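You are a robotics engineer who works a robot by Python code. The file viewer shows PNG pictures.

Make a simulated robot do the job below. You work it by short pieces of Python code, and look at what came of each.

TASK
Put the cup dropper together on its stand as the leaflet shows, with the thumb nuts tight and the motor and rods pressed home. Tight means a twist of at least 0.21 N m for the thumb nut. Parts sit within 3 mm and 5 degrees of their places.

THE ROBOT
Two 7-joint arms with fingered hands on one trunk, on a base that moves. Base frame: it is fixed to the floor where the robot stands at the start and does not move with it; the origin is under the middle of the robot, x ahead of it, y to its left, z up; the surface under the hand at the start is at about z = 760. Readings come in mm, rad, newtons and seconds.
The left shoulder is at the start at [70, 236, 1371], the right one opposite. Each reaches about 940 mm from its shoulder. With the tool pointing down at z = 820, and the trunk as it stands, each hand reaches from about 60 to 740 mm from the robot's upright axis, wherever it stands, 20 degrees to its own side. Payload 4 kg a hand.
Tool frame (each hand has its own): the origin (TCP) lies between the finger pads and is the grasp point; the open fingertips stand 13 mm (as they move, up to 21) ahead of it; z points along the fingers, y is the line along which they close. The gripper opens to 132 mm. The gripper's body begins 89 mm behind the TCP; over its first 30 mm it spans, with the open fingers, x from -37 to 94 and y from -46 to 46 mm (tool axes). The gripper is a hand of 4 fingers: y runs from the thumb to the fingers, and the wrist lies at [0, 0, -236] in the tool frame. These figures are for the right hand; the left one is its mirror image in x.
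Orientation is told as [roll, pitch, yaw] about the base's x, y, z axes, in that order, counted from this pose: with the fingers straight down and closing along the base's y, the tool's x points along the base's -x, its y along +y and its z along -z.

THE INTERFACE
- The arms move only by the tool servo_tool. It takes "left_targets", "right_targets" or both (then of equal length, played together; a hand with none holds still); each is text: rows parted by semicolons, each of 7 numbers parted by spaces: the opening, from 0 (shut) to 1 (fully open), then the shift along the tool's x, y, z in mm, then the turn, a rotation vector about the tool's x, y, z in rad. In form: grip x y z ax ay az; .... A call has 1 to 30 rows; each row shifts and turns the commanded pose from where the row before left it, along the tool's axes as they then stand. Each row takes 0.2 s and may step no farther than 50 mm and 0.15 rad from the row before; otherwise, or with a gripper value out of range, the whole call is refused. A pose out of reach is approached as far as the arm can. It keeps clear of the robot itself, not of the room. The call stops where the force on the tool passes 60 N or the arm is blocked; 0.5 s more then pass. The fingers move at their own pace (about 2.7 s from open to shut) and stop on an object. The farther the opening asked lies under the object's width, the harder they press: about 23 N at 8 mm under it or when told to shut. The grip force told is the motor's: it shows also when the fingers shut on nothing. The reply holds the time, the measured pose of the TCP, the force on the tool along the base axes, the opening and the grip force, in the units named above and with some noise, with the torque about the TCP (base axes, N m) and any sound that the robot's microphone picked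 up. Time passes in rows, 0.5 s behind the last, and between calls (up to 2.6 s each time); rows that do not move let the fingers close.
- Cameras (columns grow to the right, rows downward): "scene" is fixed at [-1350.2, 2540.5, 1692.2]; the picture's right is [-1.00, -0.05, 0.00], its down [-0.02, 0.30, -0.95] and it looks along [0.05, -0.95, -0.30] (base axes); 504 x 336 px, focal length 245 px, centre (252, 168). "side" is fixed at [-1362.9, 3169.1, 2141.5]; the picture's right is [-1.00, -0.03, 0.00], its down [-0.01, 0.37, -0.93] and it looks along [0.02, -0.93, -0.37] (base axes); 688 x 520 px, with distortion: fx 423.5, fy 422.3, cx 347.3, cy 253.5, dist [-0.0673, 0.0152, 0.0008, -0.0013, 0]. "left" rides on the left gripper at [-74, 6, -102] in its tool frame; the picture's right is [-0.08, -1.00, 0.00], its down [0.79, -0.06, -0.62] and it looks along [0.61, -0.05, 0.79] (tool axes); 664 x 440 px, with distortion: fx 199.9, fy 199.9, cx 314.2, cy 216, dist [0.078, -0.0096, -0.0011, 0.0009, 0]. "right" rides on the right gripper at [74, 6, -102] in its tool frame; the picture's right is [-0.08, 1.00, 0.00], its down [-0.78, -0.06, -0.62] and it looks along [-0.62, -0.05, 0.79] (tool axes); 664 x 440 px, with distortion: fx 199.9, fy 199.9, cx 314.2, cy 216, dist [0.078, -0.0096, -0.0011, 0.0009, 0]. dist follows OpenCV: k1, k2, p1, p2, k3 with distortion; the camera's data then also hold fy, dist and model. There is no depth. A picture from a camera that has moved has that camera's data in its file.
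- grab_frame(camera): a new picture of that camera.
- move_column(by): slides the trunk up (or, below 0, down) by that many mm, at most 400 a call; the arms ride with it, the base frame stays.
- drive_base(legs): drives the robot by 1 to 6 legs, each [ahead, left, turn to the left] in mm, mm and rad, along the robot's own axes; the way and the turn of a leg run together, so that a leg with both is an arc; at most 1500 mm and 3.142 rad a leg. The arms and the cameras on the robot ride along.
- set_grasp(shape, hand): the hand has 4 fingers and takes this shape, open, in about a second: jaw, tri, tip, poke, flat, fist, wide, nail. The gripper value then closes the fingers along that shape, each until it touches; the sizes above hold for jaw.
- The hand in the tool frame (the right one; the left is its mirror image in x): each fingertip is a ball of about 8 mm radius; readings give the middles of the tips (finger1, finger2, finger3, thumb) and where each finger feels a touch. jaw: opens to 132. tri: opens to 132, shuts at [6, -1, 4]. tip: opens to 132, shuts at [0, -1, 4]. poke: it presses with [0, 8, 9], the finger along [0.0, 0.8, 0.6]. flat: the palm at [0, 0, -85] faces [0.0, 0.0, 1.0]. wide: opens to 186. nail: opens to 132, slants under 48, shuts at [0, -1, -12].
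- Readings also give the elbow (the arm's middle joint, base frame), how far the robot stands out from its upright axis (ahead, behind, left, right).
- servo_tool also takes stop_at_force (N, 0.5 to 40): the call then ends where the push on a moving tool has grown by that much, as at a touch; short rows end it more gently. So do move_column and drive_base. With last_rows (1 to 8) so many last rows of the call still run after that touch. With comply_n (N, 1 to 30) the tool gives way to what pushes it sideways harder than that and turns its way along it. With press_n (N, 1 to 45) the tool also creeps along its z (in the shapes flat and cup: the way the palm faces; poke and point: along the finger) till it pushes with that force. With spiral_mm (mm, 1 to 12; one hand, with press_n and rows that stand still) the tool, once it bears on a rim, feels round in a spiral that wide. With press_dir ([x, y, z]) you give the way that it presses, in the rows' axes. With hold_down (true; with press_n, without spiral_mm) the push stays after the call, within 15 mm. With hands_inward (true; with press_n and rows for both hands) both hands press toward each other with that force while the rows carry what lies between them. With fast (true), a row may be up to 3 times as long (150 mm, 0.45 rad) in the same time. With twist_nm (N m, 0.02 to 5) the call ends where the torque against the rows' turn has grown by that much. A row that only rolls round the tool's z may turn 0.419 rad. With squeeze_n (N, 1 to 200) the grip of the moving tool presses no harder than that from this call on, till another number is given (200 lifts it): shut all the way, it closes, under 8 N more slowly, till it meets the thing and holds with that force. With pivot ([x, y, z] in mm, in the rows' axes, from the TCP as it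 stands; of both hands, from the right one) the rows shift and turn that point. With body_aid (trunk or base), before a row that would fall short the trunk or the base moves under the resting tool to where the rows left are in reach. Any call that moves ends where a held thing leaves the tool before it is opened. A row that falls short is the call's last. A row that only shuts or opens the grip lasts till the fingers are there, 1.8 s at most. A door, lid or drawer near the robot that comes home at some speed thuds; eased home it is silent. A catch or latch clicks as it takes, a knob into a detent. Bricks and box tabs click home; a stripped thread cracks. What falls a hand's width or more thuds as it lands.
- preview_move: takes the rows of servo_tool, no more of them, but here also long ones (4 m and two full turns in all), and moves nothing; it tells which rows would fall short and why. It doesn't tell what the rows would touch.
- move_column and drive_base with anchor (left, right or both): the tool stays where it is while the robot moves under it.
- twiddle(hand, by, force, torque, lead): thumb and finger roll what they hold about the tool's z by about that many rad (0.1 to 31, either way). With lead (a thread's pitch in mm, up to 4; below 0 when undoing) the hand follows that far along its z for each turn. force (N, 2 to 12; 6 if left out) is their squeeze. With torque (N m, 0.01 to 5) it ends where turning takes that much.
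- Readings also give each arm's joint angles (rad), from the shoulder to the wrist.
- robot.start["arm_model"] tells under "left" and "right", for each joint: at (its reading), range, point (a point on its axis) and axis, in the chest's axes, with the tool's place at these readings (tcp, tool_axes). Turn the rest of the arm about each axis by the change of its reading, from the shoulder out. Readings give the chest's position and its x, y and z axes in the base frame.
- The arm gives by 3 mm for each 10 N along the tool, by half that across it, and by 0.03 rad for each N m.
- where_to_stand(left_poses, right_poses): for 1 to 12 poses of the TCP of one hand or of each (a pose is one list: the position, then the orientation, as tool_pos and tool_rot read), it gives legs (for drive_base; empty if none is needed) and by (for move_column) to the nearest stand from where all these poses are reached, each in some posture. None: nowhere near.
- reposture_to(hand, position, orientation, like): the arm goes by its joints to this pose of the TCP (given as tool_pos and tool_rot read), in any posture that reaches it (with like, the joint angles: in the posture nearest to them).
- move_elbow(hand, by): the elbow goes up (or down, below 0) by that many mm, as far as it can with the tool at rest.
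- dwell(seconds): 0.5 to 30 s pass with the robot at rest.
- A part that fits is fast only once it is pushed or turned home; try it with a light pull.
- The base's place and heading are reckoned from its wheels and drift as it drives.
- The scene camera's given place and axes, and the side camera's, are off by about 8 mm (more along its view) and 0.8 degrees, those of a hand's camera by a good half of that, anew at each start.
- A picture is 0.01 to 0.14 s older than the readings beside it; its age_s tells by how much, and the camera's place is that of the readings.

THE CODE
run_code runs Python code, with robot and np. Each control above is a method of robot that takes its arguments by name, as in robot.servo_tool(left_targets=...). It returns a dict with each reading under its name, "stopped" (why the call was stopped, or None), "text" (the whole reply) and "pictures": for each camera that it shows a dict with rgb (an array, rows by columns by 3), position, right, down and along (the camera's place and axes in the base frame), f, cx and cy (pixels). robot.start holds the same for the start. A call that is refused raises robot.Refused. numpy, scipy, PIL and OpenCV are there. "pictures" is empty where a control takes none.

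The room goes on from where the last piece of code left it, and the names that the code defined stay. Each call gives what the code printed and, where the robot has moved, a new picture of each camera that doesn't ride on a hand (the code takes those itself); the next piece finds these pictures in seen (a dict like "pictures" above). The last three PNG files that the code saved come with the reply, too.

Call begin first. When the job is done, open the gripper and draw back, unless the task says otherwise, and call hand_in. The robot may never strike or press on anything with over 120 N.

Request:
begin()

```text
The code runs in /workdir/runs/start0.
t: 0.0
left_tool_pos: [481.1, 61.0, 1120.1]
left_tool_rot: [0.003, 0.002, 0.001]
left_wrist_force: [0.7, 0.7, -0.4]
left_moment: [0.02, 0.01, -0.01]
left_gripper_width: 132.0
left_finger_force: 0.0
left_shape: jaw
left_fingertips: [[-23.4, 74.0, 4.5], [-0.3, 74.6, 4.6], [23.2, 74.8, 5.5], [-0.2, -75.5, 4.6]]
left_joint angles: [1.871, 0.368, -1.745, 1.85, -1.429, 0.248, -1.667]
left_elbow: [391.2, 331.0, 1460.7]
right_tool_pos: [371.4, -384.4, 1128.0]
right_tool_rot: [0.0, 0.001, 0.001]
right_wrist_force: [0.6, 0.0, -0.6]
right_moment: [0.0, 0.01, 0.02]
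right_gripper_width: 131.9
right_finger_force: 0.0
right_shape: jaw
right_fingertips: [[22.8, 74.2, 4.2], [0.5, 74.7, 5.1], [-23.5, 74.3, 5.4], [-0.6, -74.9, 3.4]]
right_joint angles: [-0.298, 1.983, 0.33, 2.307, -1.302, 0.29, 0.906]
right_elbow: [143.2, -548.0, 1504.4]
trunk travel left (down, up): [-850.0, 90.0]
robot x, y, heading: [-3.5, 2.5, 0.003]
stands out: [582.0, 288.0, 394.0, 635.0]
chest position: [4.5, -3.1, 1370.0]
chest axes: [[1.0, 0.0, -0.0031], [0.0, 1.0, 0.0012], [0.0031, -0.0012, 1.0]]
at 0 s; pictures: scene, side
```

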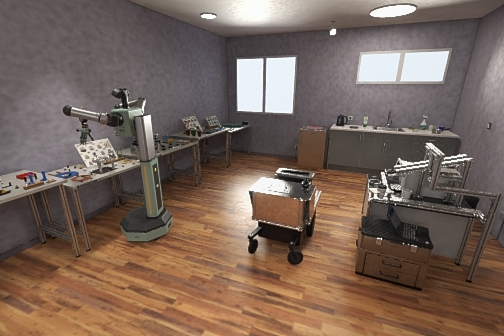

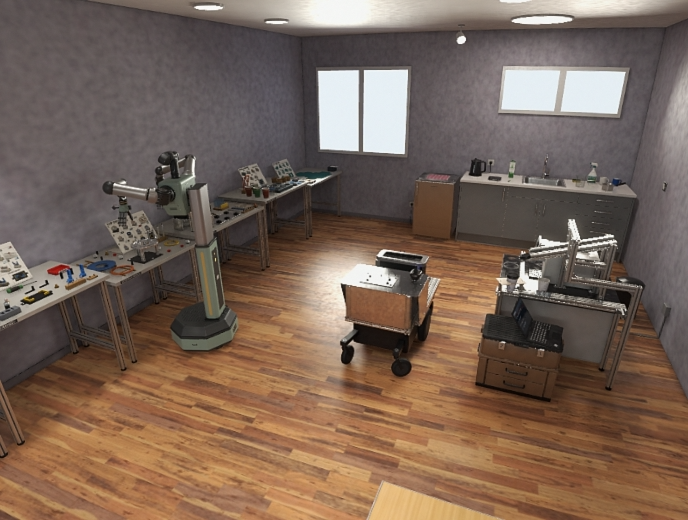

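```python
from PIL import Image
import cv2, json
def save(pic,name,scale=2):
    im=Image.fromarray(pic['rgb'].astype(np.uint8))
    if scale!=1: im=im.resize((int(im.width*scale),int(im.height*scale)),Image.LANCZOS)
    im.save(name)
for c in ['left','right']:
    r=robot.grab_frame(camera=c)
    print(r['text'])
    p=r['pictures'][c]
    print({k:v for k,v in p.items() if k!='rgb'})
    save(p,c+'.png')
print(robot.start.keys())
print(robot.start['arm_model'])
```

```text
taken
{'position': array([ 554.4,   66.5, 1221.2]), 'right': array([ 0.0777, -0.997 , -0.0025]), 'down': array([-0.7837, -0.0627,  0.618 ]), 'along': array([-0.6164, -0.046 , -0.7862]), 'f': 199.9, 'cx': 314.2, 'cy': 216.0, 'fy': 199.9, 'dist': array([ 0.078 , -0.0096, -0.0011,  0.0009,  0.    ]), 'model': 'radial', 'age_s': 0.027}
taken
{'position': array([ 297.2, -378.5, 1229.4]), 'right': array([7.820e-02, 9.969e-01, 4.000e-04]), 'down': array([ 0.785 , -0.0618,  0.6164]), 'along': array([ 0.6146, -0.0479, -0.7874]), 'f': 199.9, 'cx': 314.2, 'cy': 216.0, 'fy': 199.9, 'dist': array([ 0.078 , -0.0096, -0.0011,  0.0009,  0.    ]), 'model': 'radial', 'age_s': 0.033}
dict_keys(['stopped', 'text', 't', 'left_tool_pos', 'left_tool_rot', 'left_wrist_force', 'left_moment', 'left_gripper_width', 'left_finger_force', 'left_shape', 'left_fingertips', 'left_joint angles', 'left_elbow', 'right_tool_pos', 'right_tool_rot', 'right_wrist_force', 'right_moment', 'right_gripper_width', 'right_finger_force', 'right_shape', 'right_fingertips', 'right_joint angles', 'right_elbow', 'trunk travel left (down, up)', 'robot x, y, heading', 'stands out', 'chest position', 'chest axes', 'pictures', 'arm_model'])
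{'left': {'at': [1.87047, 0.36844, -1.74603, 1.85057, -1.43012, 0.24853, -1.66627], 'range': [[-1.15192, 2.96706], [-0.40143, 2.56563], [-2.56563, 2.56563], [0.03491, 2.51327], [-1.46608, 1.46608], [-2.00713, 2.00713], [-3.00197, 3.00197]], 'point': [[65.8, 164.0, 0.3], [65.8, 237.2, 0.2], [158.6, 274.8, 29.1], [387.4, 333.6, 94.7], [453.8, 61.2, 65.1], [473.4, 63.0, -10.9], [473.7, 62.9, -65.9]], 'axis': [[0.0, -1.0, 0.0012], [-0.2981, 0.0012, 0.9545], [-0.8905, -0.3605, -0.2776], [0.2336, 0.1614, -0.9588], [-0.9637, -0.0927, -0.2504], [-0.0953, 0.9955, -0.0018], [-0.0046, 0.0014, 1.0]], 'slides': [False, False, False, False, False, False, False], 'tcp': [474.5, 62.6, -247.2], 'tool_axes': [[-1.0, 0.0001, -0.0046], [0.0001, 1.0, -0.0014], [0.0046, -0.0014, -1.0]]}, 'right': {'at': [-0.29915, 1.98304, 0.32987, 2.3068, -1.30202, 0.28903, 0.90565], 'range': [[-1.15192, 2.96706], [-0.40143, 2.56563], [-2.56563, 2.56563], [0.03491, 2.51327], [-1.46608, 1.46608], [-2.00713, 2.00713], [-3.00197, 3.00197]], 'point': [[65.8, -160.6, 0.7], [65.8, -233.8, 0.8], [78.0, -329.2, 40.8], [137.5, -547.8, 134.5], [345.1, -367.2, 72.9], [363.0, -381.2, -2.2], [363.3, -381.3, -57.2]], 'axis': [[0.0, -1.0, 0.0012], [-0.9565, 0.0004, 0.2918], [0.1169, -0.9157, 0.3844], [-0.0569, 0.3802, 0.9231], [0.7522, -0.5916, 0.2901], [0.6177, 0.7864, 0.0018], [0.0052, -0.0018, -1.0]], 'slides': [False, False, False, False, False, False, False], 'tcp': [364.3, -381.6, -238.5], 'tool_axes': [[-1.0, 0.0008, -0.0052], [0.0008, 1.0, -0.0018], [0.0052, -0.0018, -1.0]]}}
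at 0 s; pictures: left.png, right.png
```

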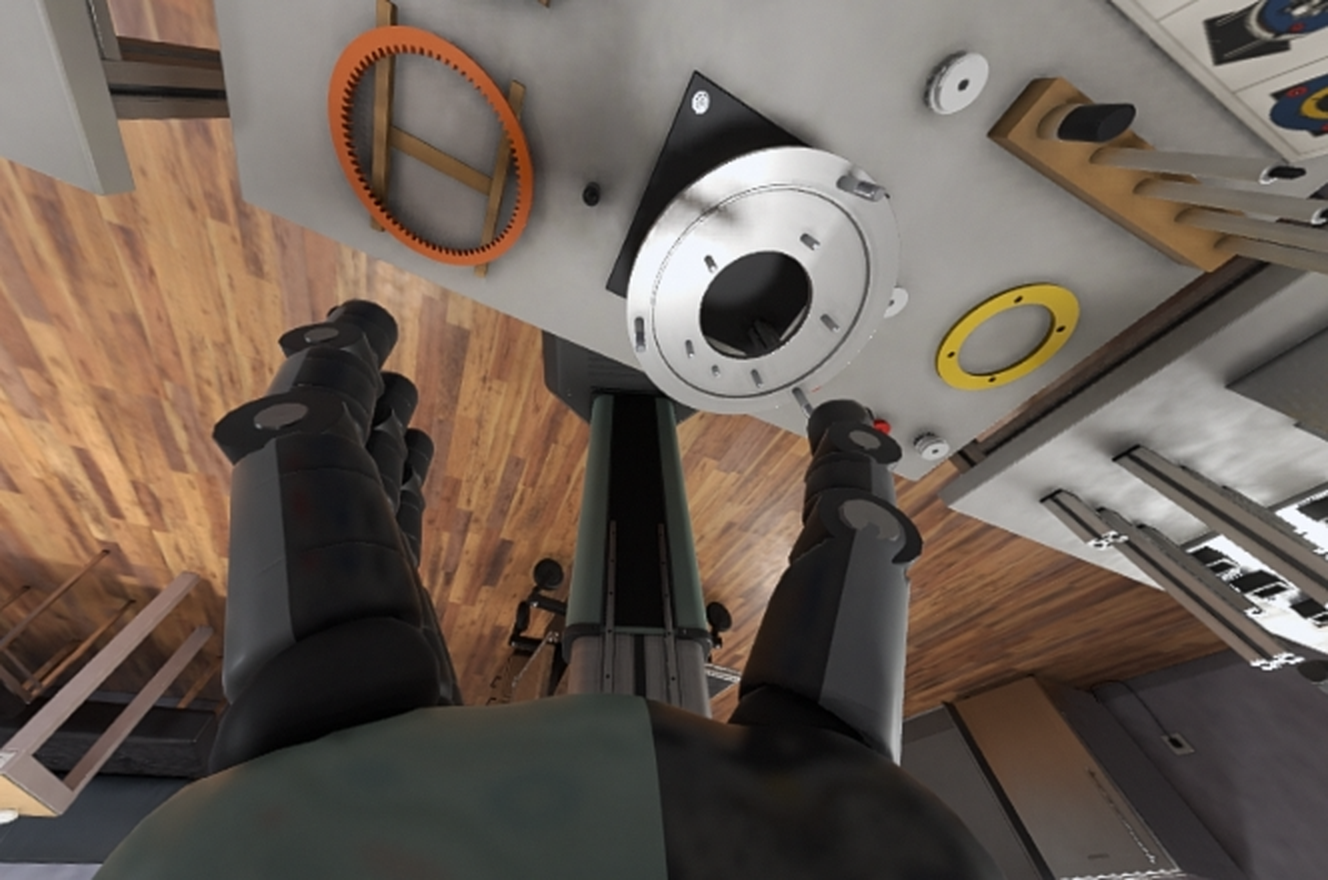

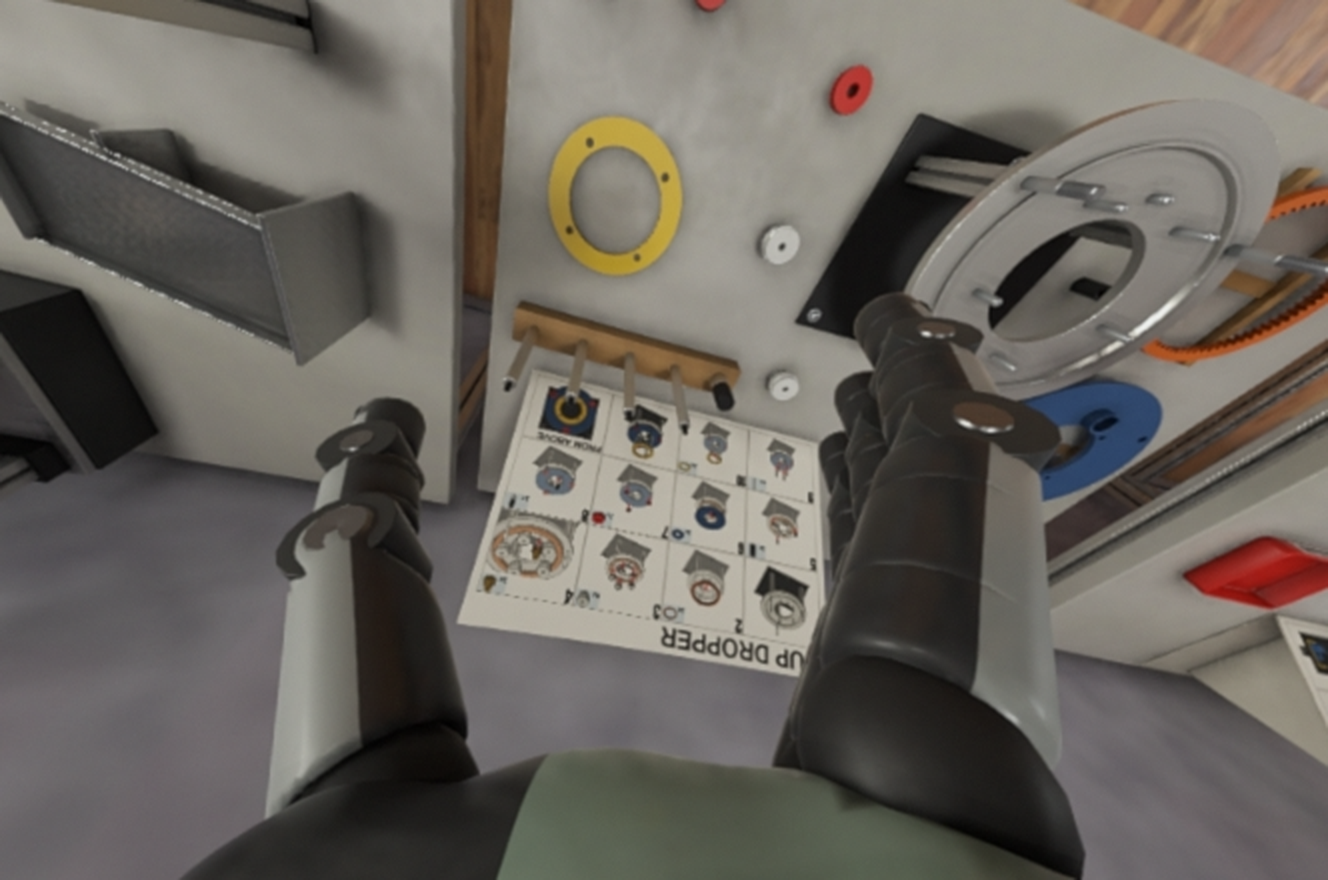

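```python
lib = r'''
import numpy as np, cv2, pickle, os
from PIL import Image, ImageDraw
from scipy.spatial.transform import Rotation as Rot
np.set_printoptions(precision=3, suppress=True, linewidth=160)
R0=np.diag([-1.,1,-1])
def rpy2R(r): return Rot.from_euler('xyz',r).as_matrix()@R0
def R2rpy(R): return Rot.from_matrix(R@R0.T).as_euler('xyz')
def Rz(a): return Rot.from_euler('z',a).as_matrix()
def Rdown(yaw): return Rz(yaw)@R0
def camR(p): return np.stack([p['right'],p['down'],p['along']],1)
def Kof(p): return np.array([[p['f'],0,p['cx']],[0,p.get('fy',p['f']),p['cy']],[0,0,1.]])
def Dof(p): return np.array(p.get('dist',np.zeros(5)),float)
def ray(p,uv):
    uv=np.array(uv,float).reshape(-1,1,2)
    n=cv2.undistortPointsIter(uv,Kof(p),Dof(p),None,None,(cv2.TERM_CRITERIA_COUNT|cv2.TERM_CRITERIA_EPS,50,1e-9)).reshape(-1,2)
    d=np.c_[n,np.ones(len(n))]@camR(p).T
    return d/np.linalg.norm(d,axis=1,keepdims=True)
def onz(p,uv,z):
    d=ray(p,uv); t=(z-p['position'][2])/d[:,2]
    o=p['position']+d*t[:,None]
    return o[0] if len(o)==1 else o
def proj(p,P):
    P=np.array(P,float).reshape(-1,3)
    c=(P-p['position'])@camR(p)
    x=c[:,0]/c[:,2]; y=c[:,1]/c[:,2]
    k1,k2,p1,p2,k3=Dof(p); r2=x*x+y*y
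    f=1+k1*r2+k2*r2*r2+k3*r2**3
    xd=x*f+2*p1*x*y+p2*(r2+2*x*x); yd=y*f+p1*(r2+2*y*y)+2*p2*x*y
    uv=np.c_[p['f']*xd+p['cx'],p.get('fy',p['f'])*yd+p['cy']]
    uv[(c[:,2]<=0)|(r2>5)]=-1e4
    return uv
def tri(obs):
    A=np.zeros((3,3)); b=np.zeros(3)
    for p,uv in obs:
        d=ray(p,uv)[0]; M=np.eye(3)-np.outer(d,d); A+=M; b+=M@p['position']
    X=np.linalg.solve(A,b)
    return X,[np.round(proj(p,X)[0]-np.array(uv),1) for p,uv in obs]
def planeview(p,O,ex,ey,w,h,s):
    # O = centre, ex = picture right, ey = picture down, w,h mm, s px/mm
    us=(np.arange(int(w*s))+.5)/s-w/2; vs=(np.arange(int(h*s))+.5)/s-h/2
    U,V=np.meshgrid(us,vs)
    P=np.array(O,float)+U[...,None]*np.array(ex,float)+V[...,None]*np.array(ey,float)
    uv=proj(p,P.reshape(-1,3)).reshape(U.shape+(2,)).astype(np.float32)
    return cv2.remap(p['rgb'].astype(np.uint8),uv[...,0],uv[...,1],cv2.INTER_CUBIC)
def ortho(p,c,z,w,h,s,grid=50,name=None):
    # up = +x, left = +y
    im=planeview(p,[c[0],c[1],z],[0,-1,0],[-1,0,0],w,h,s).copy()
    if grid:
        for x in np.arange(np.ceil((c[0]-h/2)/grid)*grid,c[0]+h/2,grid):
            v=int((c[0]+h/2-x)*s); cv2.line(im,(0,v),(12,v),(255,0,255),1); cv2.putText(im,'%d'%x,(14,v+4),0,.4,(255,0,255),1)
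            for y in np.arange(np.ceil((c[1]-w/2)/grid)*grid,c[1]+w/2,grid):
                u=int((c[1]+w/2-y)*s); cv2.drawMarker(im,(u,v),(0,255,0),cv2.MARKER_CROSS,6,1)
        for y in np.arange(np.ceil((c[1]-w/2)/grid)*grid,c[1]+w/2,grid):
            u=int((c[1]+w/2-y)*s); cv2.putText(im,'%d'%y,(u-14,12),0,.4,(255,0,255),1)
    if name: Image.fromarray(im).save(name)
    return im
def save(pic,name,scale=2,rot=False):
    a=pic['rgb'].astype(np.uint8)
    if rot: a=a[::-1,::-1]
    im=Image.fromarray(a)
    if scale!=1: im=im.resize((int(im.width*scale),int(im.height*scale)),Image.LANCZOS)
    im.save(name)
def crop(pic,box,name=None,scale=6,grid=10,marks=None):
    x0,y0,x1,y1=[int(b) for b in box]
    im=Image.fromarray(pic['rgb'].astype(np.uint8)).crop((x0,y0,x1,y1))
    im=np.array(im.resize((int(im.width*scale),int(im.height*scale)),Image.BICUBIC))
    if grid:
        for x in range(-(-x0//grid)*grid,x1,grid):
            u=int((x-x0+.5)*scale); cv2.line(im,(u,0),(u,8),(255,0,255),1); cv2.putText(im,str(x),(u-12,20),0,.35,(255,0,255),1)
        for y in range(-(-y0//grid)*grid,y1,grid):
            v=int((y-y0+.5)*scale); cv2.line(im,(0,v),(8,v),(255,0,255),1); cv2.putText(im,str(y),(10,v+4),0,.35,(255,0,255),1)
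    if marks is not None:
        for m in marks:
            cv2.circle(im,(int((m[0]-x0+.5)*scale),int((m[1]-y0+.5)*scale)),1,(0,255,0),-1)
    if name: Image.fromarray(im).save(name)
    return im
'''
open('lib.py','w').write(lib); exec(lib)
PICS={}
def grab(c,key=None):
    p=robot.grab_frame(camera=c)['pictures'][c]
    if key: PICS[key]=p
    return p
pl=grab('left','l0'); pr=grab('right','r0')
ortho(pl,[450,-100],760,1000,700,1.3,name='a.png')
ortho(pr,[450,-100],760,1000,700,1.3,name='b.png')
print(tri([(pl,(1008/2,336/2)),(pr,(615/2,195/2))]))
print(tri([(pl,(963/2,86/2)),(pr,(784/2,386/2))]))
print(tri([(pl,(700/2,102/2)),(pr,(784/2,386/2))]))
```

```text
(array([ 365.457, -398.414,  752.493]), [array([-1.2,  0.7]), array([-0.4,  1.2])])
(array([ 581.714, -198.602,  782.726]), [array([ 3.9, -3.5]), array([ 1. , -1.7])])
(array([617.051, -78.869, 639.327]), [array([ 40.5, -36.4]), array([ 24.5, -18.5])])
at 0 s; pictures: a.png, b.png
```

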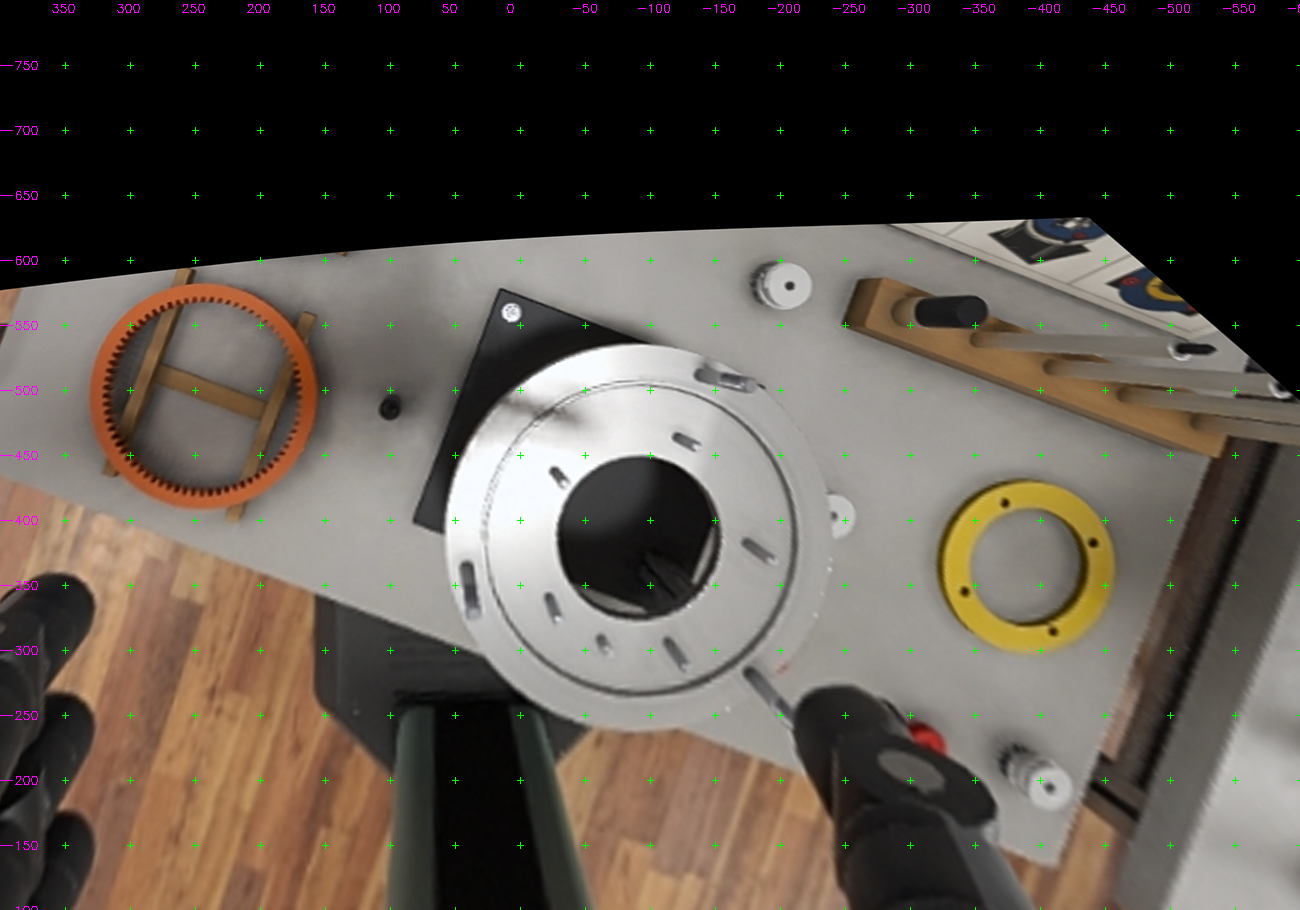

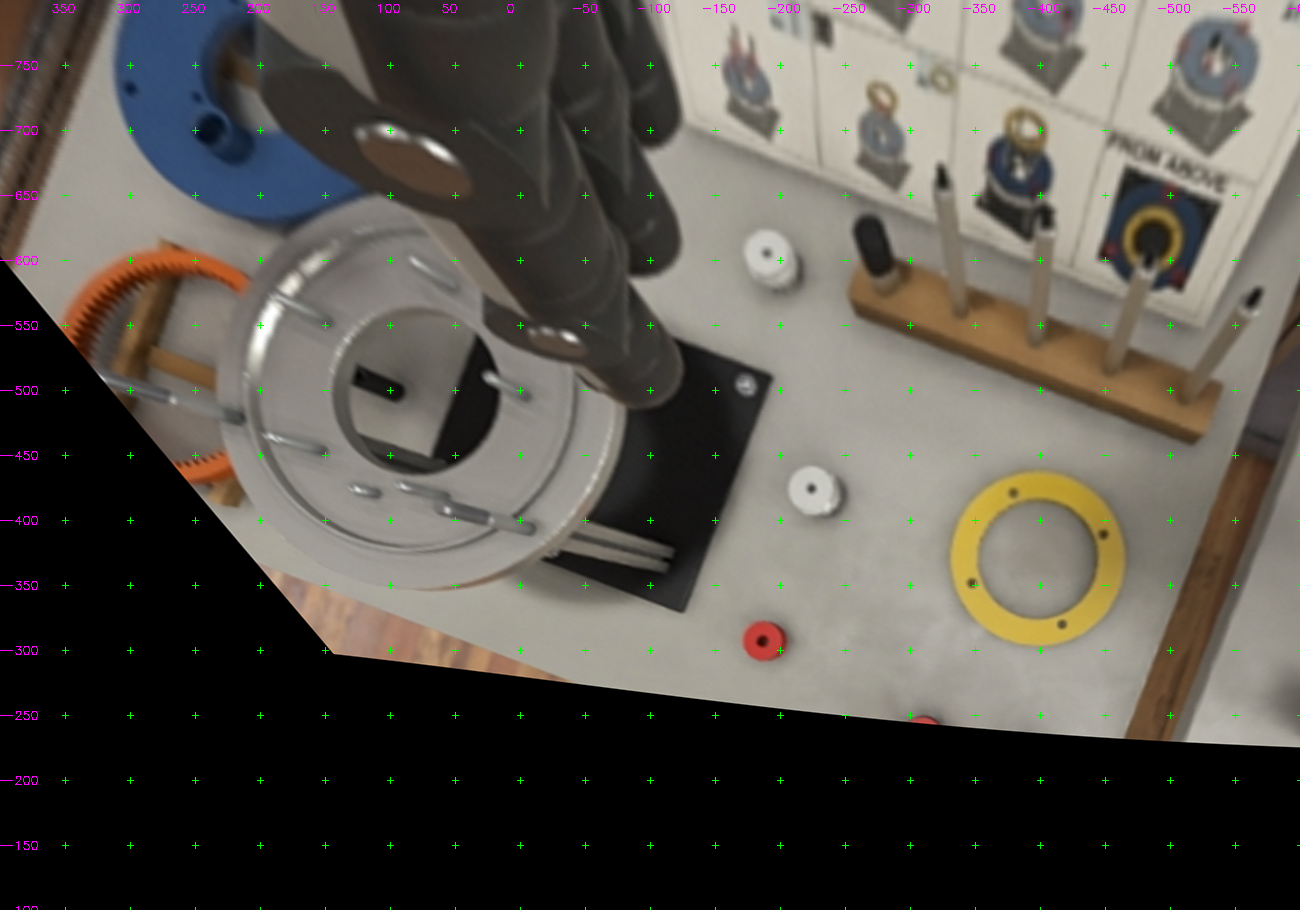

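```python
lib2 = r'''
S=dict(robot.start) if 'S' not in globals() else S
GRIP={'left':1.0,'right':1.0} if 'GRIP' not in globals() else GRIP
def upd(r):
    for k,v in r.items():
        if k not in('pictures',): S[k]=v
    return r
def P(h): return np.array(S[h+'_tool_pos'],float)
def RR(h): return rpy2R(S[h+'_tool_rot'])
def st(h,r=None):
    r=r or S
    ex={k:v for k,v in r.items() if k not in robot.start and k not in ('pictures',) and k in LASTKEYS}
    print(h[0],'t=%.0f'%S['t'],'pos',P(h),'rpy',np.array(S[h+'_tool_rot']),'F',np.array(S[h+'_wrist_force']),'M',np.array(S[h+'_moment']),'w',S[h+'_gripper_width'],'ff',S[h+'_finger_force'],'| stop:',S['stopped'],ex if ex else '')
LASTKEYS=set()
def call(f,**kw):
    global LASTKEYS
    r=getattr(robot,f)(**kw); LASTKEYS=set(r.keys()); upd(r); return r
def fmt(rows): return '; '.join(' '.join('%.5f'%v for v in r) for r in rows)
def mkrows(p0,Ra,p1,Rb,g,step=30,astep=0.12,n=None):
    p0=np.array(p0,float); p1=np.array(p1,float)
    w=Rot.from_matrix(Ra.T@Rb).as_rotvec()
    if n is None: n=int(max(1,np.ceil(np.linalg.norm(p1-p0)/step),np.ceil(np.linalg.norm(w)/astep)))
    rows=[]; R=Ra
    for i in range(n):
        rows.append([g,*(R.T@((p1-p0)/n)),*(w/n)]); R=R@Rot.from_rotvec(w/n).as_matrix()
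    return rows
def servo(h,rows,**kw):
    GRIP[h]=rows[-1][0]
    return call('servo_tool',**{h+'_targets':fmt(rows)},**kw)
def goto(h,p=None,R=None,g=None,step=30,astep=0.12,quiet=False,settle=0,**kw):
    p=P(h) if p is None else np.array(p,float); R=RR(h) if R is None else R
    g=GRIP[h] if g is None else g
    rows=mkrows(P(h),RR(h),p,R,g,step,astep)+[[g,0,0,0,0,0,0]]*settle
    for i in range(0,len(rows),30):
        r=servo(h,rows[i:i+30],**kw)
        if r['stopped']: break
    if not quiet or r['stopped']: st(h)
    return r
def rel(h,d,g=None,step=30,quiet=False,settle=0,**kw):
    g=GRIP[h] if g is None else g
    rows=mkrows(P(h),RR(h),P(h)+np.array(d,float),RR(h),g,step)+[[g,0,0,0,0,0,0]]*settle
    for i in range(0,len(rows),30):
        r=servo(h,rows[i:i+30],**kw)
        if r['stopped']: break
    if not quiet or r['stopped']: st(h)
    return r
def prev(h,p,R):
    rows=mkrows(P(h),RR(h),p,R,GRIP[h],60,0.25)
    r=robot.preview_move(**{h+'_targets':fmt(rows)}); print(r['text']); return r
def grip(h,g,n=1,quiet=False,**kw):
    r=servo(h,[[g,0,0,0,0,0,0]]*n,**kw)
    if not quiet: st(h)
    return r
def lookR(h,along,updir):
    # tool rotation such that the camera looks along 'along' with picture-up nearest to updir
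    sx=1 if h=='right' else -1
    C=np.array([[-0.078,sx*0.997,0],[-0.785*sx,-0.062,-0.617],[-0.615*sx,-0.048,0.787]]).T
    a=np.array(along,float); a/=np.linalg.norm(a); d=-np.array(updir,float); d-=a*(a@d); d/=np.linalg.norm(d)
    W=np.stack([np.cross(d,a),d,a],1)
    return Rot.from_matrix(W@C.T).as_matrix()
def camoff(h): return np.array([74. if h=='right' else -74.,6,-102])
'''
open('lib2.py','w').write(lib2); exec(lib2)
r=goto('right',[400,-270,1180],Rdown(-0.35))
print(r['text'])
p=grab('right','r1'); save(p,'a.png')
```

```text
r t=2 pos [ 399.2 -270.3 1183.2] rpy [ 0.001 -0.003 -0.352] F [ 0.5  0.3 -0.4] M [ 0.   -0.02  0.03] w 131.9 ff 0.1 | stop: None {"right joints allow a turn about the tool's z of": [1.396, -4.538]}
t: 2.2
left_tool_pos: [481.3, 61.2, 1120.4]
left_tool_rot: [0.003, 0.002, 0.001]
left_wrist_force: [0.6, -0.6, 0.8]
left_moment: [0.04, 0.01, 0.0]
left_gripper_width: 132.0
left_finger_force: 0.1
left_shape: jaw
left_fingertips: [[-23.4, 74.0, 4.5], [-0.3, 74.6, 4.6], [23.2, 74.8, 5.5], [-0.2, -75.5, 4.6]]
left_joint angles: [1.873, 0.367, -1.745, 1.848, -1.433, 0.253, -1.667]
left_elbow: [392.2, 331.1, 1467.5]
right_tool_pos: [399.2, -270.3, 1183.2]
right_tool_rot: [0.001, -0.003, -0.352]
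right_wrist_force: [0.5, 0.3, -0.4]
right_moment: [0.0, -0.02, 0.03]
right_gripper_width: 131.9
right_finger_force: 0.1
right_shape: jaw
right_fingertips: [[22.8, 74.2, 4.2], [0.5, 74.7, 5.1], [-23.5, 74.3, 5.4], [-0.6, -74.9, 3.4]]
right_joint angles: [-0.463, 2.33, 0.653, 2.327, -1.107, 0.489, 1.646]
right_elbow: [206.3, -473.7, 1584.0]
right joints allow a turn about the tool's z of: [1.396, -4.538]
trunk travel left (down, up): [-850.0, 90.0]
robot x, y, heading: [-3.5, 2.5, 0.003]
stands out: [582.0, 288.0, 394.0, 556.0]
chest position: [4.3, -1.0, 1370.1]
chest axes: [[1.0, 0.0001, -0.0033], [0.0, 1.0, 0.0007], [0.0033, -0.0007, 1.0]]
at 2 s; pictures: scene, side, a.png
```

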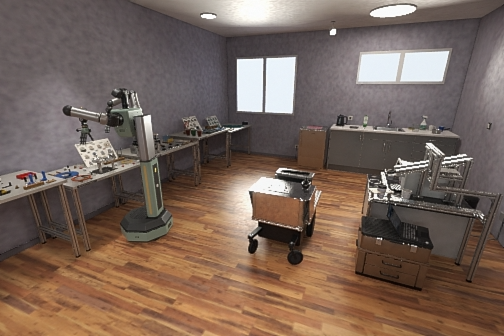

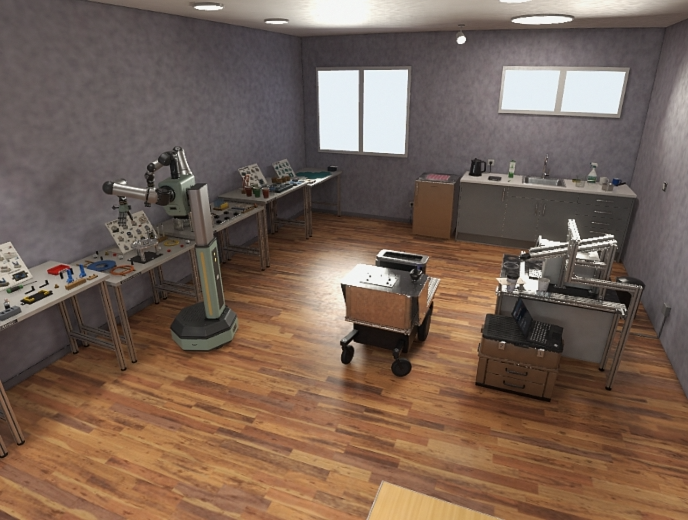

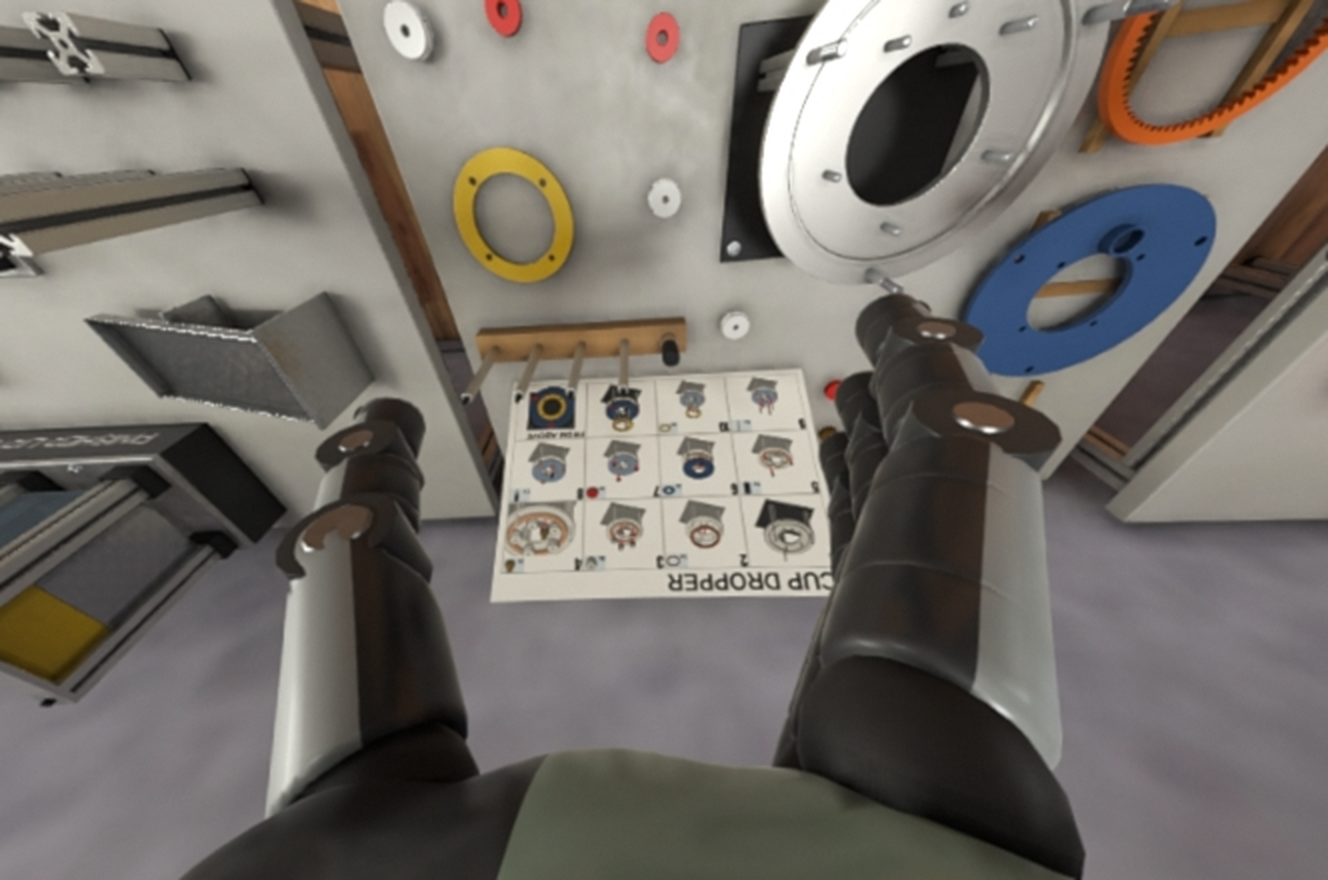

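```python
a=PICS['r0']; b=PICS['r1']; l=PICS['l0']
def T(*o): 
    X,e=tri([(p,(u/2-.25,v/2-.25)) for p,u,v in o]); print(X,e); return X
TR=T((a,459,623),(b,491,601))
T((a,532,371),(b,514,383))
T((a,662,627),(b,668,574))
T((a,783,607),(b,792,538))
T((a,780,462),(b,762,397))
T((a,570,409),(b,552,408))
print('rod'); T((a,507,388),(b,465,403)); T((a,684,432),(b,623,390),(l,1302,173))
print('motor'); T((a,724,400),(b,671,356),(l,1115,120))
print('bolt'); T((a,814,316),(b,734,247))
print('yellow');T((a,590,143),(b,473,181),(l,992,380))
T((a,664,177),(b,542,183),(l,951,355))
print('cam');T((a,781,246),(b,665,199),(l,892,302))
T((a,783,386),(b,735,325),(l,965,86))
print('pin');T((a,980,294),(b,827,175),(l,815,245))
```

```text
[ 674.047 -573.281 1029.708] [array([ 0.1, -0.1]), array([-0. ,  0.1])]
[ 546.022 -524.263  766.154] [array([ 0.1, -0.4]), array([0. , 0.4])]
[ 746.873 -376.796 1006.941] [array([ 0.1, -0.1]), array([-0. ,  0.2])]
[ 796.349 -226.263  964.116] [array([-0.2,  0.8]), array([ 0. , -0.8])]
[ 691.111 -198.135  811.286] [array([ 0.1, -0.3]), array([-0. ,  0.3])]
[ 587.526 -478.096  801.374] [array([-0.1,  0.3]), array([ 0. , -0.2])]
rod
[ 482.847 -504.688  914.618] [array([-0. ,  0.1]), array([ 0., -0.])]
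[ 542.142 -340.864  911.996] [array([ 0.9, -2.6]), array([0.2, 0.4]), array([ 8., -3.])]
motor
[ 564.631 -286.132  831.81 ] [array([ 0.4, -1.1]), array([ 0.3, -0.9]), array([ 5.6, -3.4])]
bolt
[ 499.069 -177.903  770.985] [array([ 0.2, -0.5]), array([-0. ,  0.6])]
yellow
[ 317.433 -415.484  760.159] [array([ 0.3, -2. ]), array([ 0.4, -1.6]), array([ 3. , -1.4])]
[ 348.469 -347.646  760.097] [array([ 0.4, -1.8]), array([ 0.6, -1.9]), array([ 3.1, -1.6])]
cam
[ 414.871 -231.407  782.043] [array([ 0.6, -1.5]), array([ 0.7, -1.4]), array([ 2.7, -1.8])]
[ 583.049 -200.69   782.293] [array([ 0.8, -1. ]), array([ 0.1, -1.2]), array([ 4.9, -4.4])]
pin
[460.973 -90.9   853.532] [array([-10.9,   2.6]), array([6. , 4.2]), array([-5.6, 10. ])]
at 2 s; pictures: none, as the robot has not moved
```

```python
LB=np.array([546.,-524.3,766.2]); LU=TR-LB; LU/=np.linalg.norm(LU)
LL=np.array([0.35,0.937,0]); LL-=LU*(LL@LU); LL/=np.linalg.norm(LL)
LN=np.cross(LU,LL); print(LU,LL,LN)
if LN[0]>0: LN=-LN
def leafpt(a,b): return LB+LL*a+LU*b
def leafview(p,a,b,w,h,s,name=None):
    im=planeview(p,leafpt(a,b),-LL,-LU,w,h,s)
    if name: Image.fromarray(im).save(name)
    return im
R=lookR('right',-LN,-LU)
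cam=leafpt(110,215)+LN*190
tp=cam-R@camoff('right'); print(tp,R2rpy(R))
prev('right',tp,R)
goto('right',[tp[0]-60,tp[1]+20,1130],R)
goto('right',tp,R,stop_at_force=8)
p=grab('right','lf1'); save(p,'a.png',rot=True)
leafview(p,150,160,320,300,4,'b.png')
```

```text
[ 0.431 -0.165  0.887] [0.351 0.936 0.003] [-0.831  0.31   0.462]
[ 622.215 -436.396  982.811] [-0.032 -0.425 -0.275]
every row is in reach
right fingertips at the last pose, as now bent (base frame): [[624.0, -359.0, 965.0], [644.0, -365.0, 974.0], [664.0, -370.0, 983.0], [601.0, -507.0, 979.0]]
r t=4 pos [ 561.5 -414.1 1128.4] rpy [-0.033 -0.418 -0.28 ] F [ 0.  -1.5  0.1] M [ 0.03 -0.04  0.01] w 131.9 ff 0.0 | stop: None {"right joints allow a turn about the tool's z of": [1.92, -4.189]}
r t=11 pos [ 623.1 -436.3  981.2] rpy [-0.028 -0.428 -0.272] F [-0.2  0.3 -0.5] M [ 0.03  0.02 -0.01] w 131.9 ff 0.0 | stop: None {"right joints allow a turn about the tool's z of": [1.92, -4.189]}
at 11 s; pictures: scene, side, a.png, b.png
```

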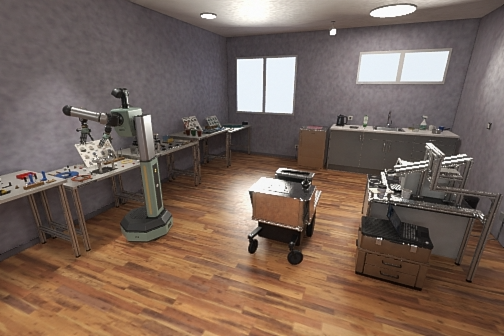

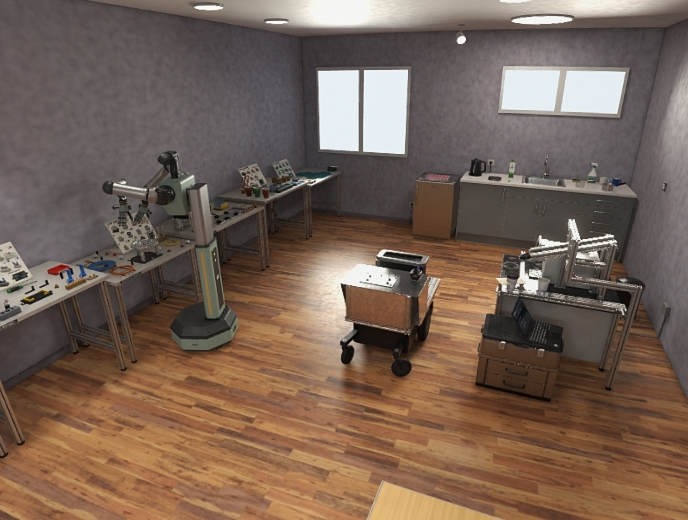

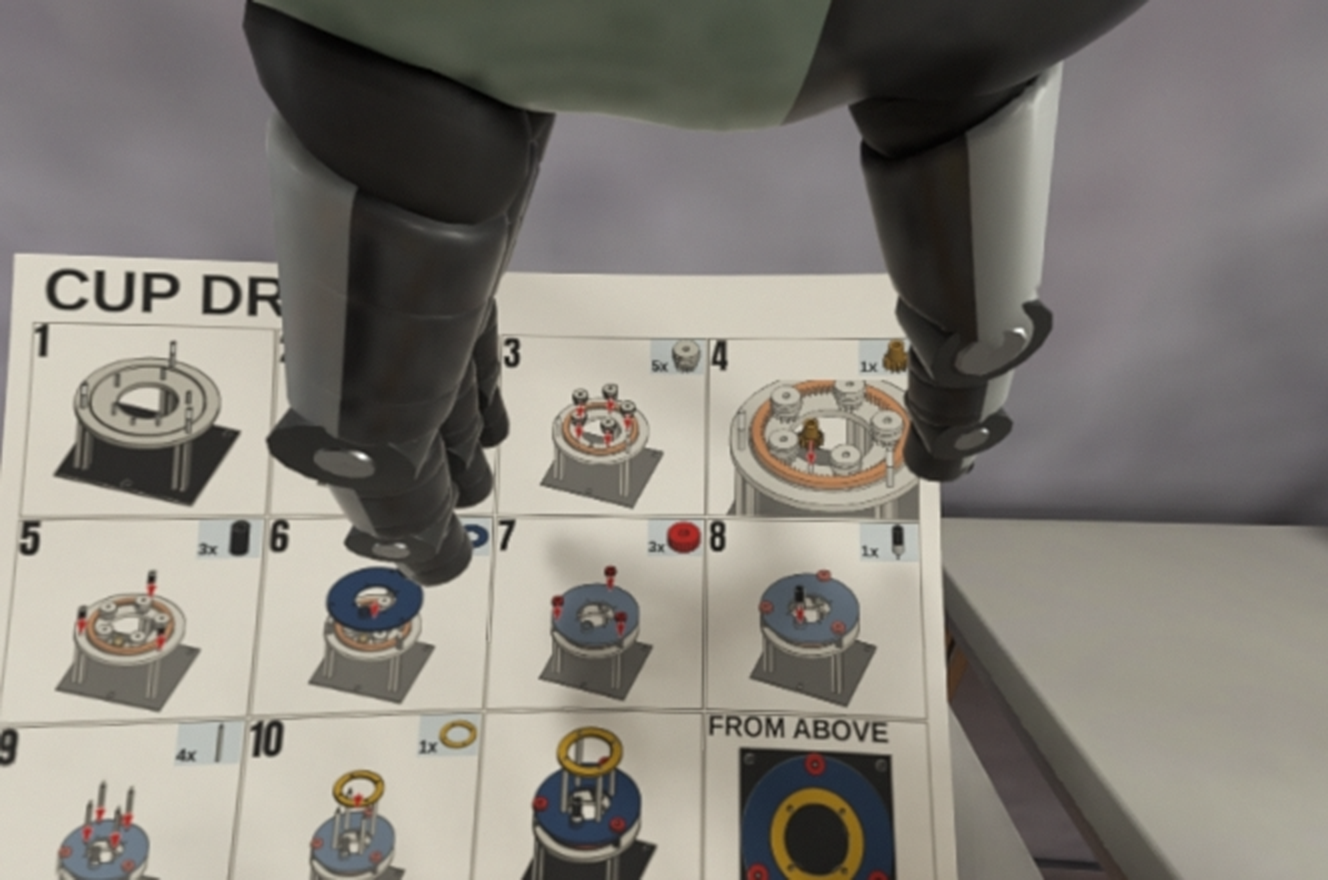

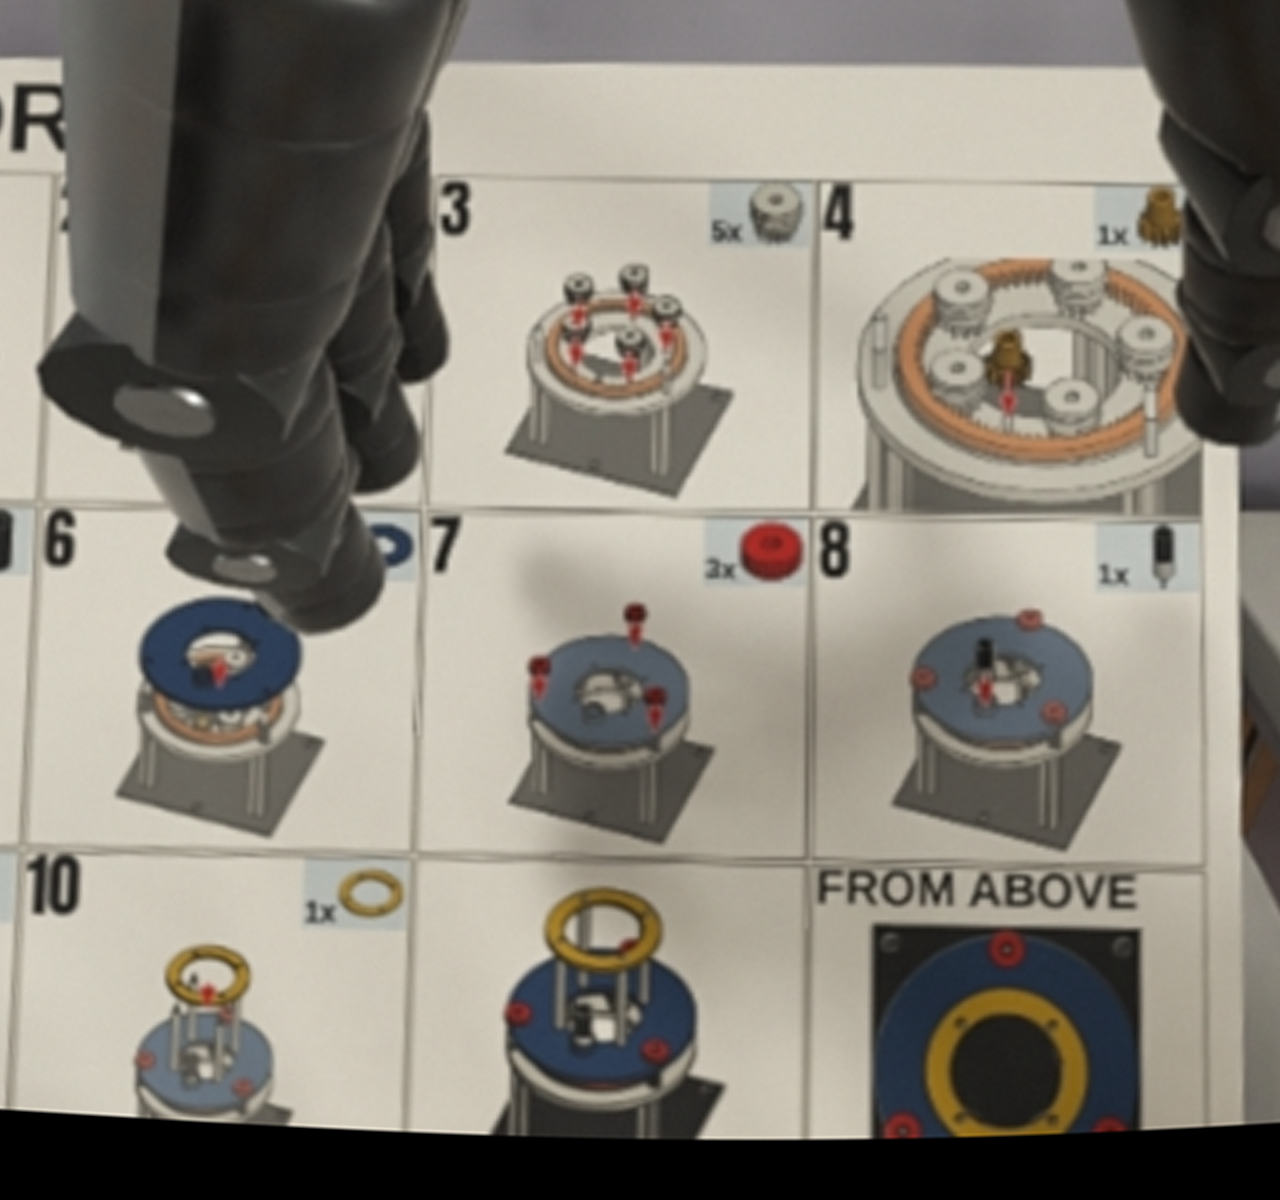

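```python
def avg(c,n=4,key=None):
    ps=[grab(c) for i in range(n)]
    p=dict(ps[-1]); p['rgb']=np.mean([q['rgb'].astype(float) for q in ps],0).round().astype(np.uint8)
    for k in ['position','right','down','along']: p[k]=np.mean([q[k] for q in ps],0)
    p['tool']=(P(c),RR(c)); p['hand']=c
    if key: PICS[key]=p
    return p
rel('right',LN*60+np.array([0,0,40]))
Rl=np.stack([-LU,np.cross(-LN,-LU),-LN],1)
Rl=Rl@Rot.from_rotvec([0,-0.2,0]).as_matrix()
print(Rl,R2rpy(Rl))
tp=leafpt(70,262)+LN*32
prev('right',tp,Rl)
```

```text
r t=12 pos [ 572.7 -418.8 1049.1] rpy [-0.035 -0.431 -0.269] F [ 0.   0.  -0.5] M [-0.01  0.01  0.01] w 131.9 ff 0.1 | stop: None {"right joints allow a turn about the tool's z of": [1.92, -4.189]}
[[-0.257  0.351  0.9  ]
 [ 0.1    0.936 -0.337]
 [-0.961  0.003 -0.276]] [ 0.012 -1.291 -0.37 ]
right hand would fall short: row 4 (row 4: joint 1, 2 at its end (1 is at the shoulder); short by 17.0 mm and 0.122 rad; another posture of the arm reaches the last pose; with body_aid the robot looks for a place from which the rows are in reach)
right fingertips at the last pose, as now bent (base frame): [[682.0, -421.0, 991.0], [688.0, -424.0, 1013.0], [694.0, -426.0, 1036.0], [635.0, -563.0, 1013.0]]
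at 12 s; pictures: scene, side
```

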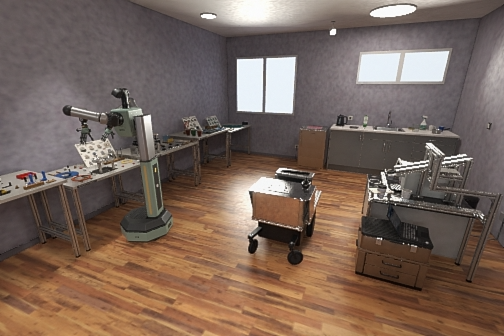

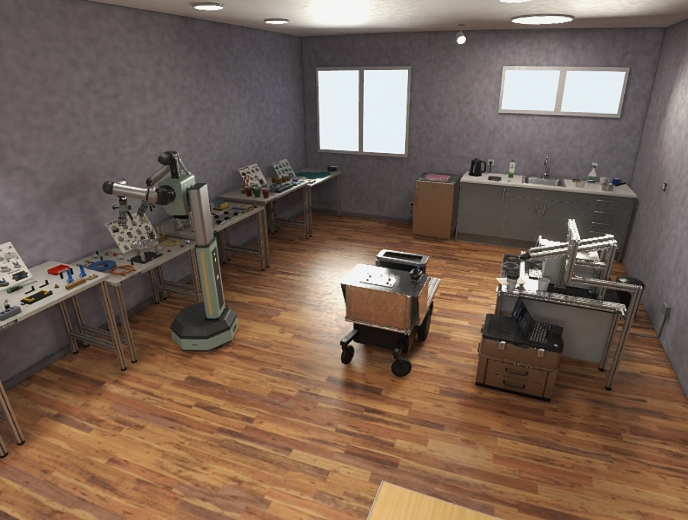

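```python
Rl=np.stack([-LU,np.cross(-LN,-LU),-LN],1)@Rot.from_rotvec([0,0.2,0]).as_matrix()
print(R2rpy(Rl))
tp=leafpt(65,255)+LN*32
prev('right',tp,Rl)
print(tp+Rl@camoff('right'))
goto('right',tp+LN*50,Rl)
goto('right',tp,Rl,stop_at_force=5)
p=avg('right',4,'lf2'); save(p,'a.png',rot=True)
leafview(p,100,205,200,130,6.5,'b.png')
```

```text
[ 0.005 -0.891 -0.363]
every row is in reach
right fingertips at the last pose, as now bent (base frame): [[669.0, -422.0, 988.0], [682.0, -427.0, 1006.0], [696.0, -432.0, 1023.0], [630.0, -566.0, 1005.0]]
[ 536.464 -445.733 1013.974]
r t=14 pos [ 612.2 -480.6 1031.4] rpy [ 0.006 -0.89  -0.361] F [ 0.  -0.1 -0.6] M [0.01 0.02 0.  ] w 131.9 ff 0.1 | stop: None {"right joints allow a turn about the tool's z of": [2.269, -4.189]}
r t=16 pos [ 651.1 -494.5 1007. ] rpy [ 0.006 -0.89  -0.359] F [0.4 0.  0.8] M [ 0.03  0.01 -0.01] w 131.9 ff 0.0 | stop: None {"right joints allow a turn about the tool's z of": [2.094, -4.189]}
at 16 s; pictures: scene, side, a.png, b.png
```

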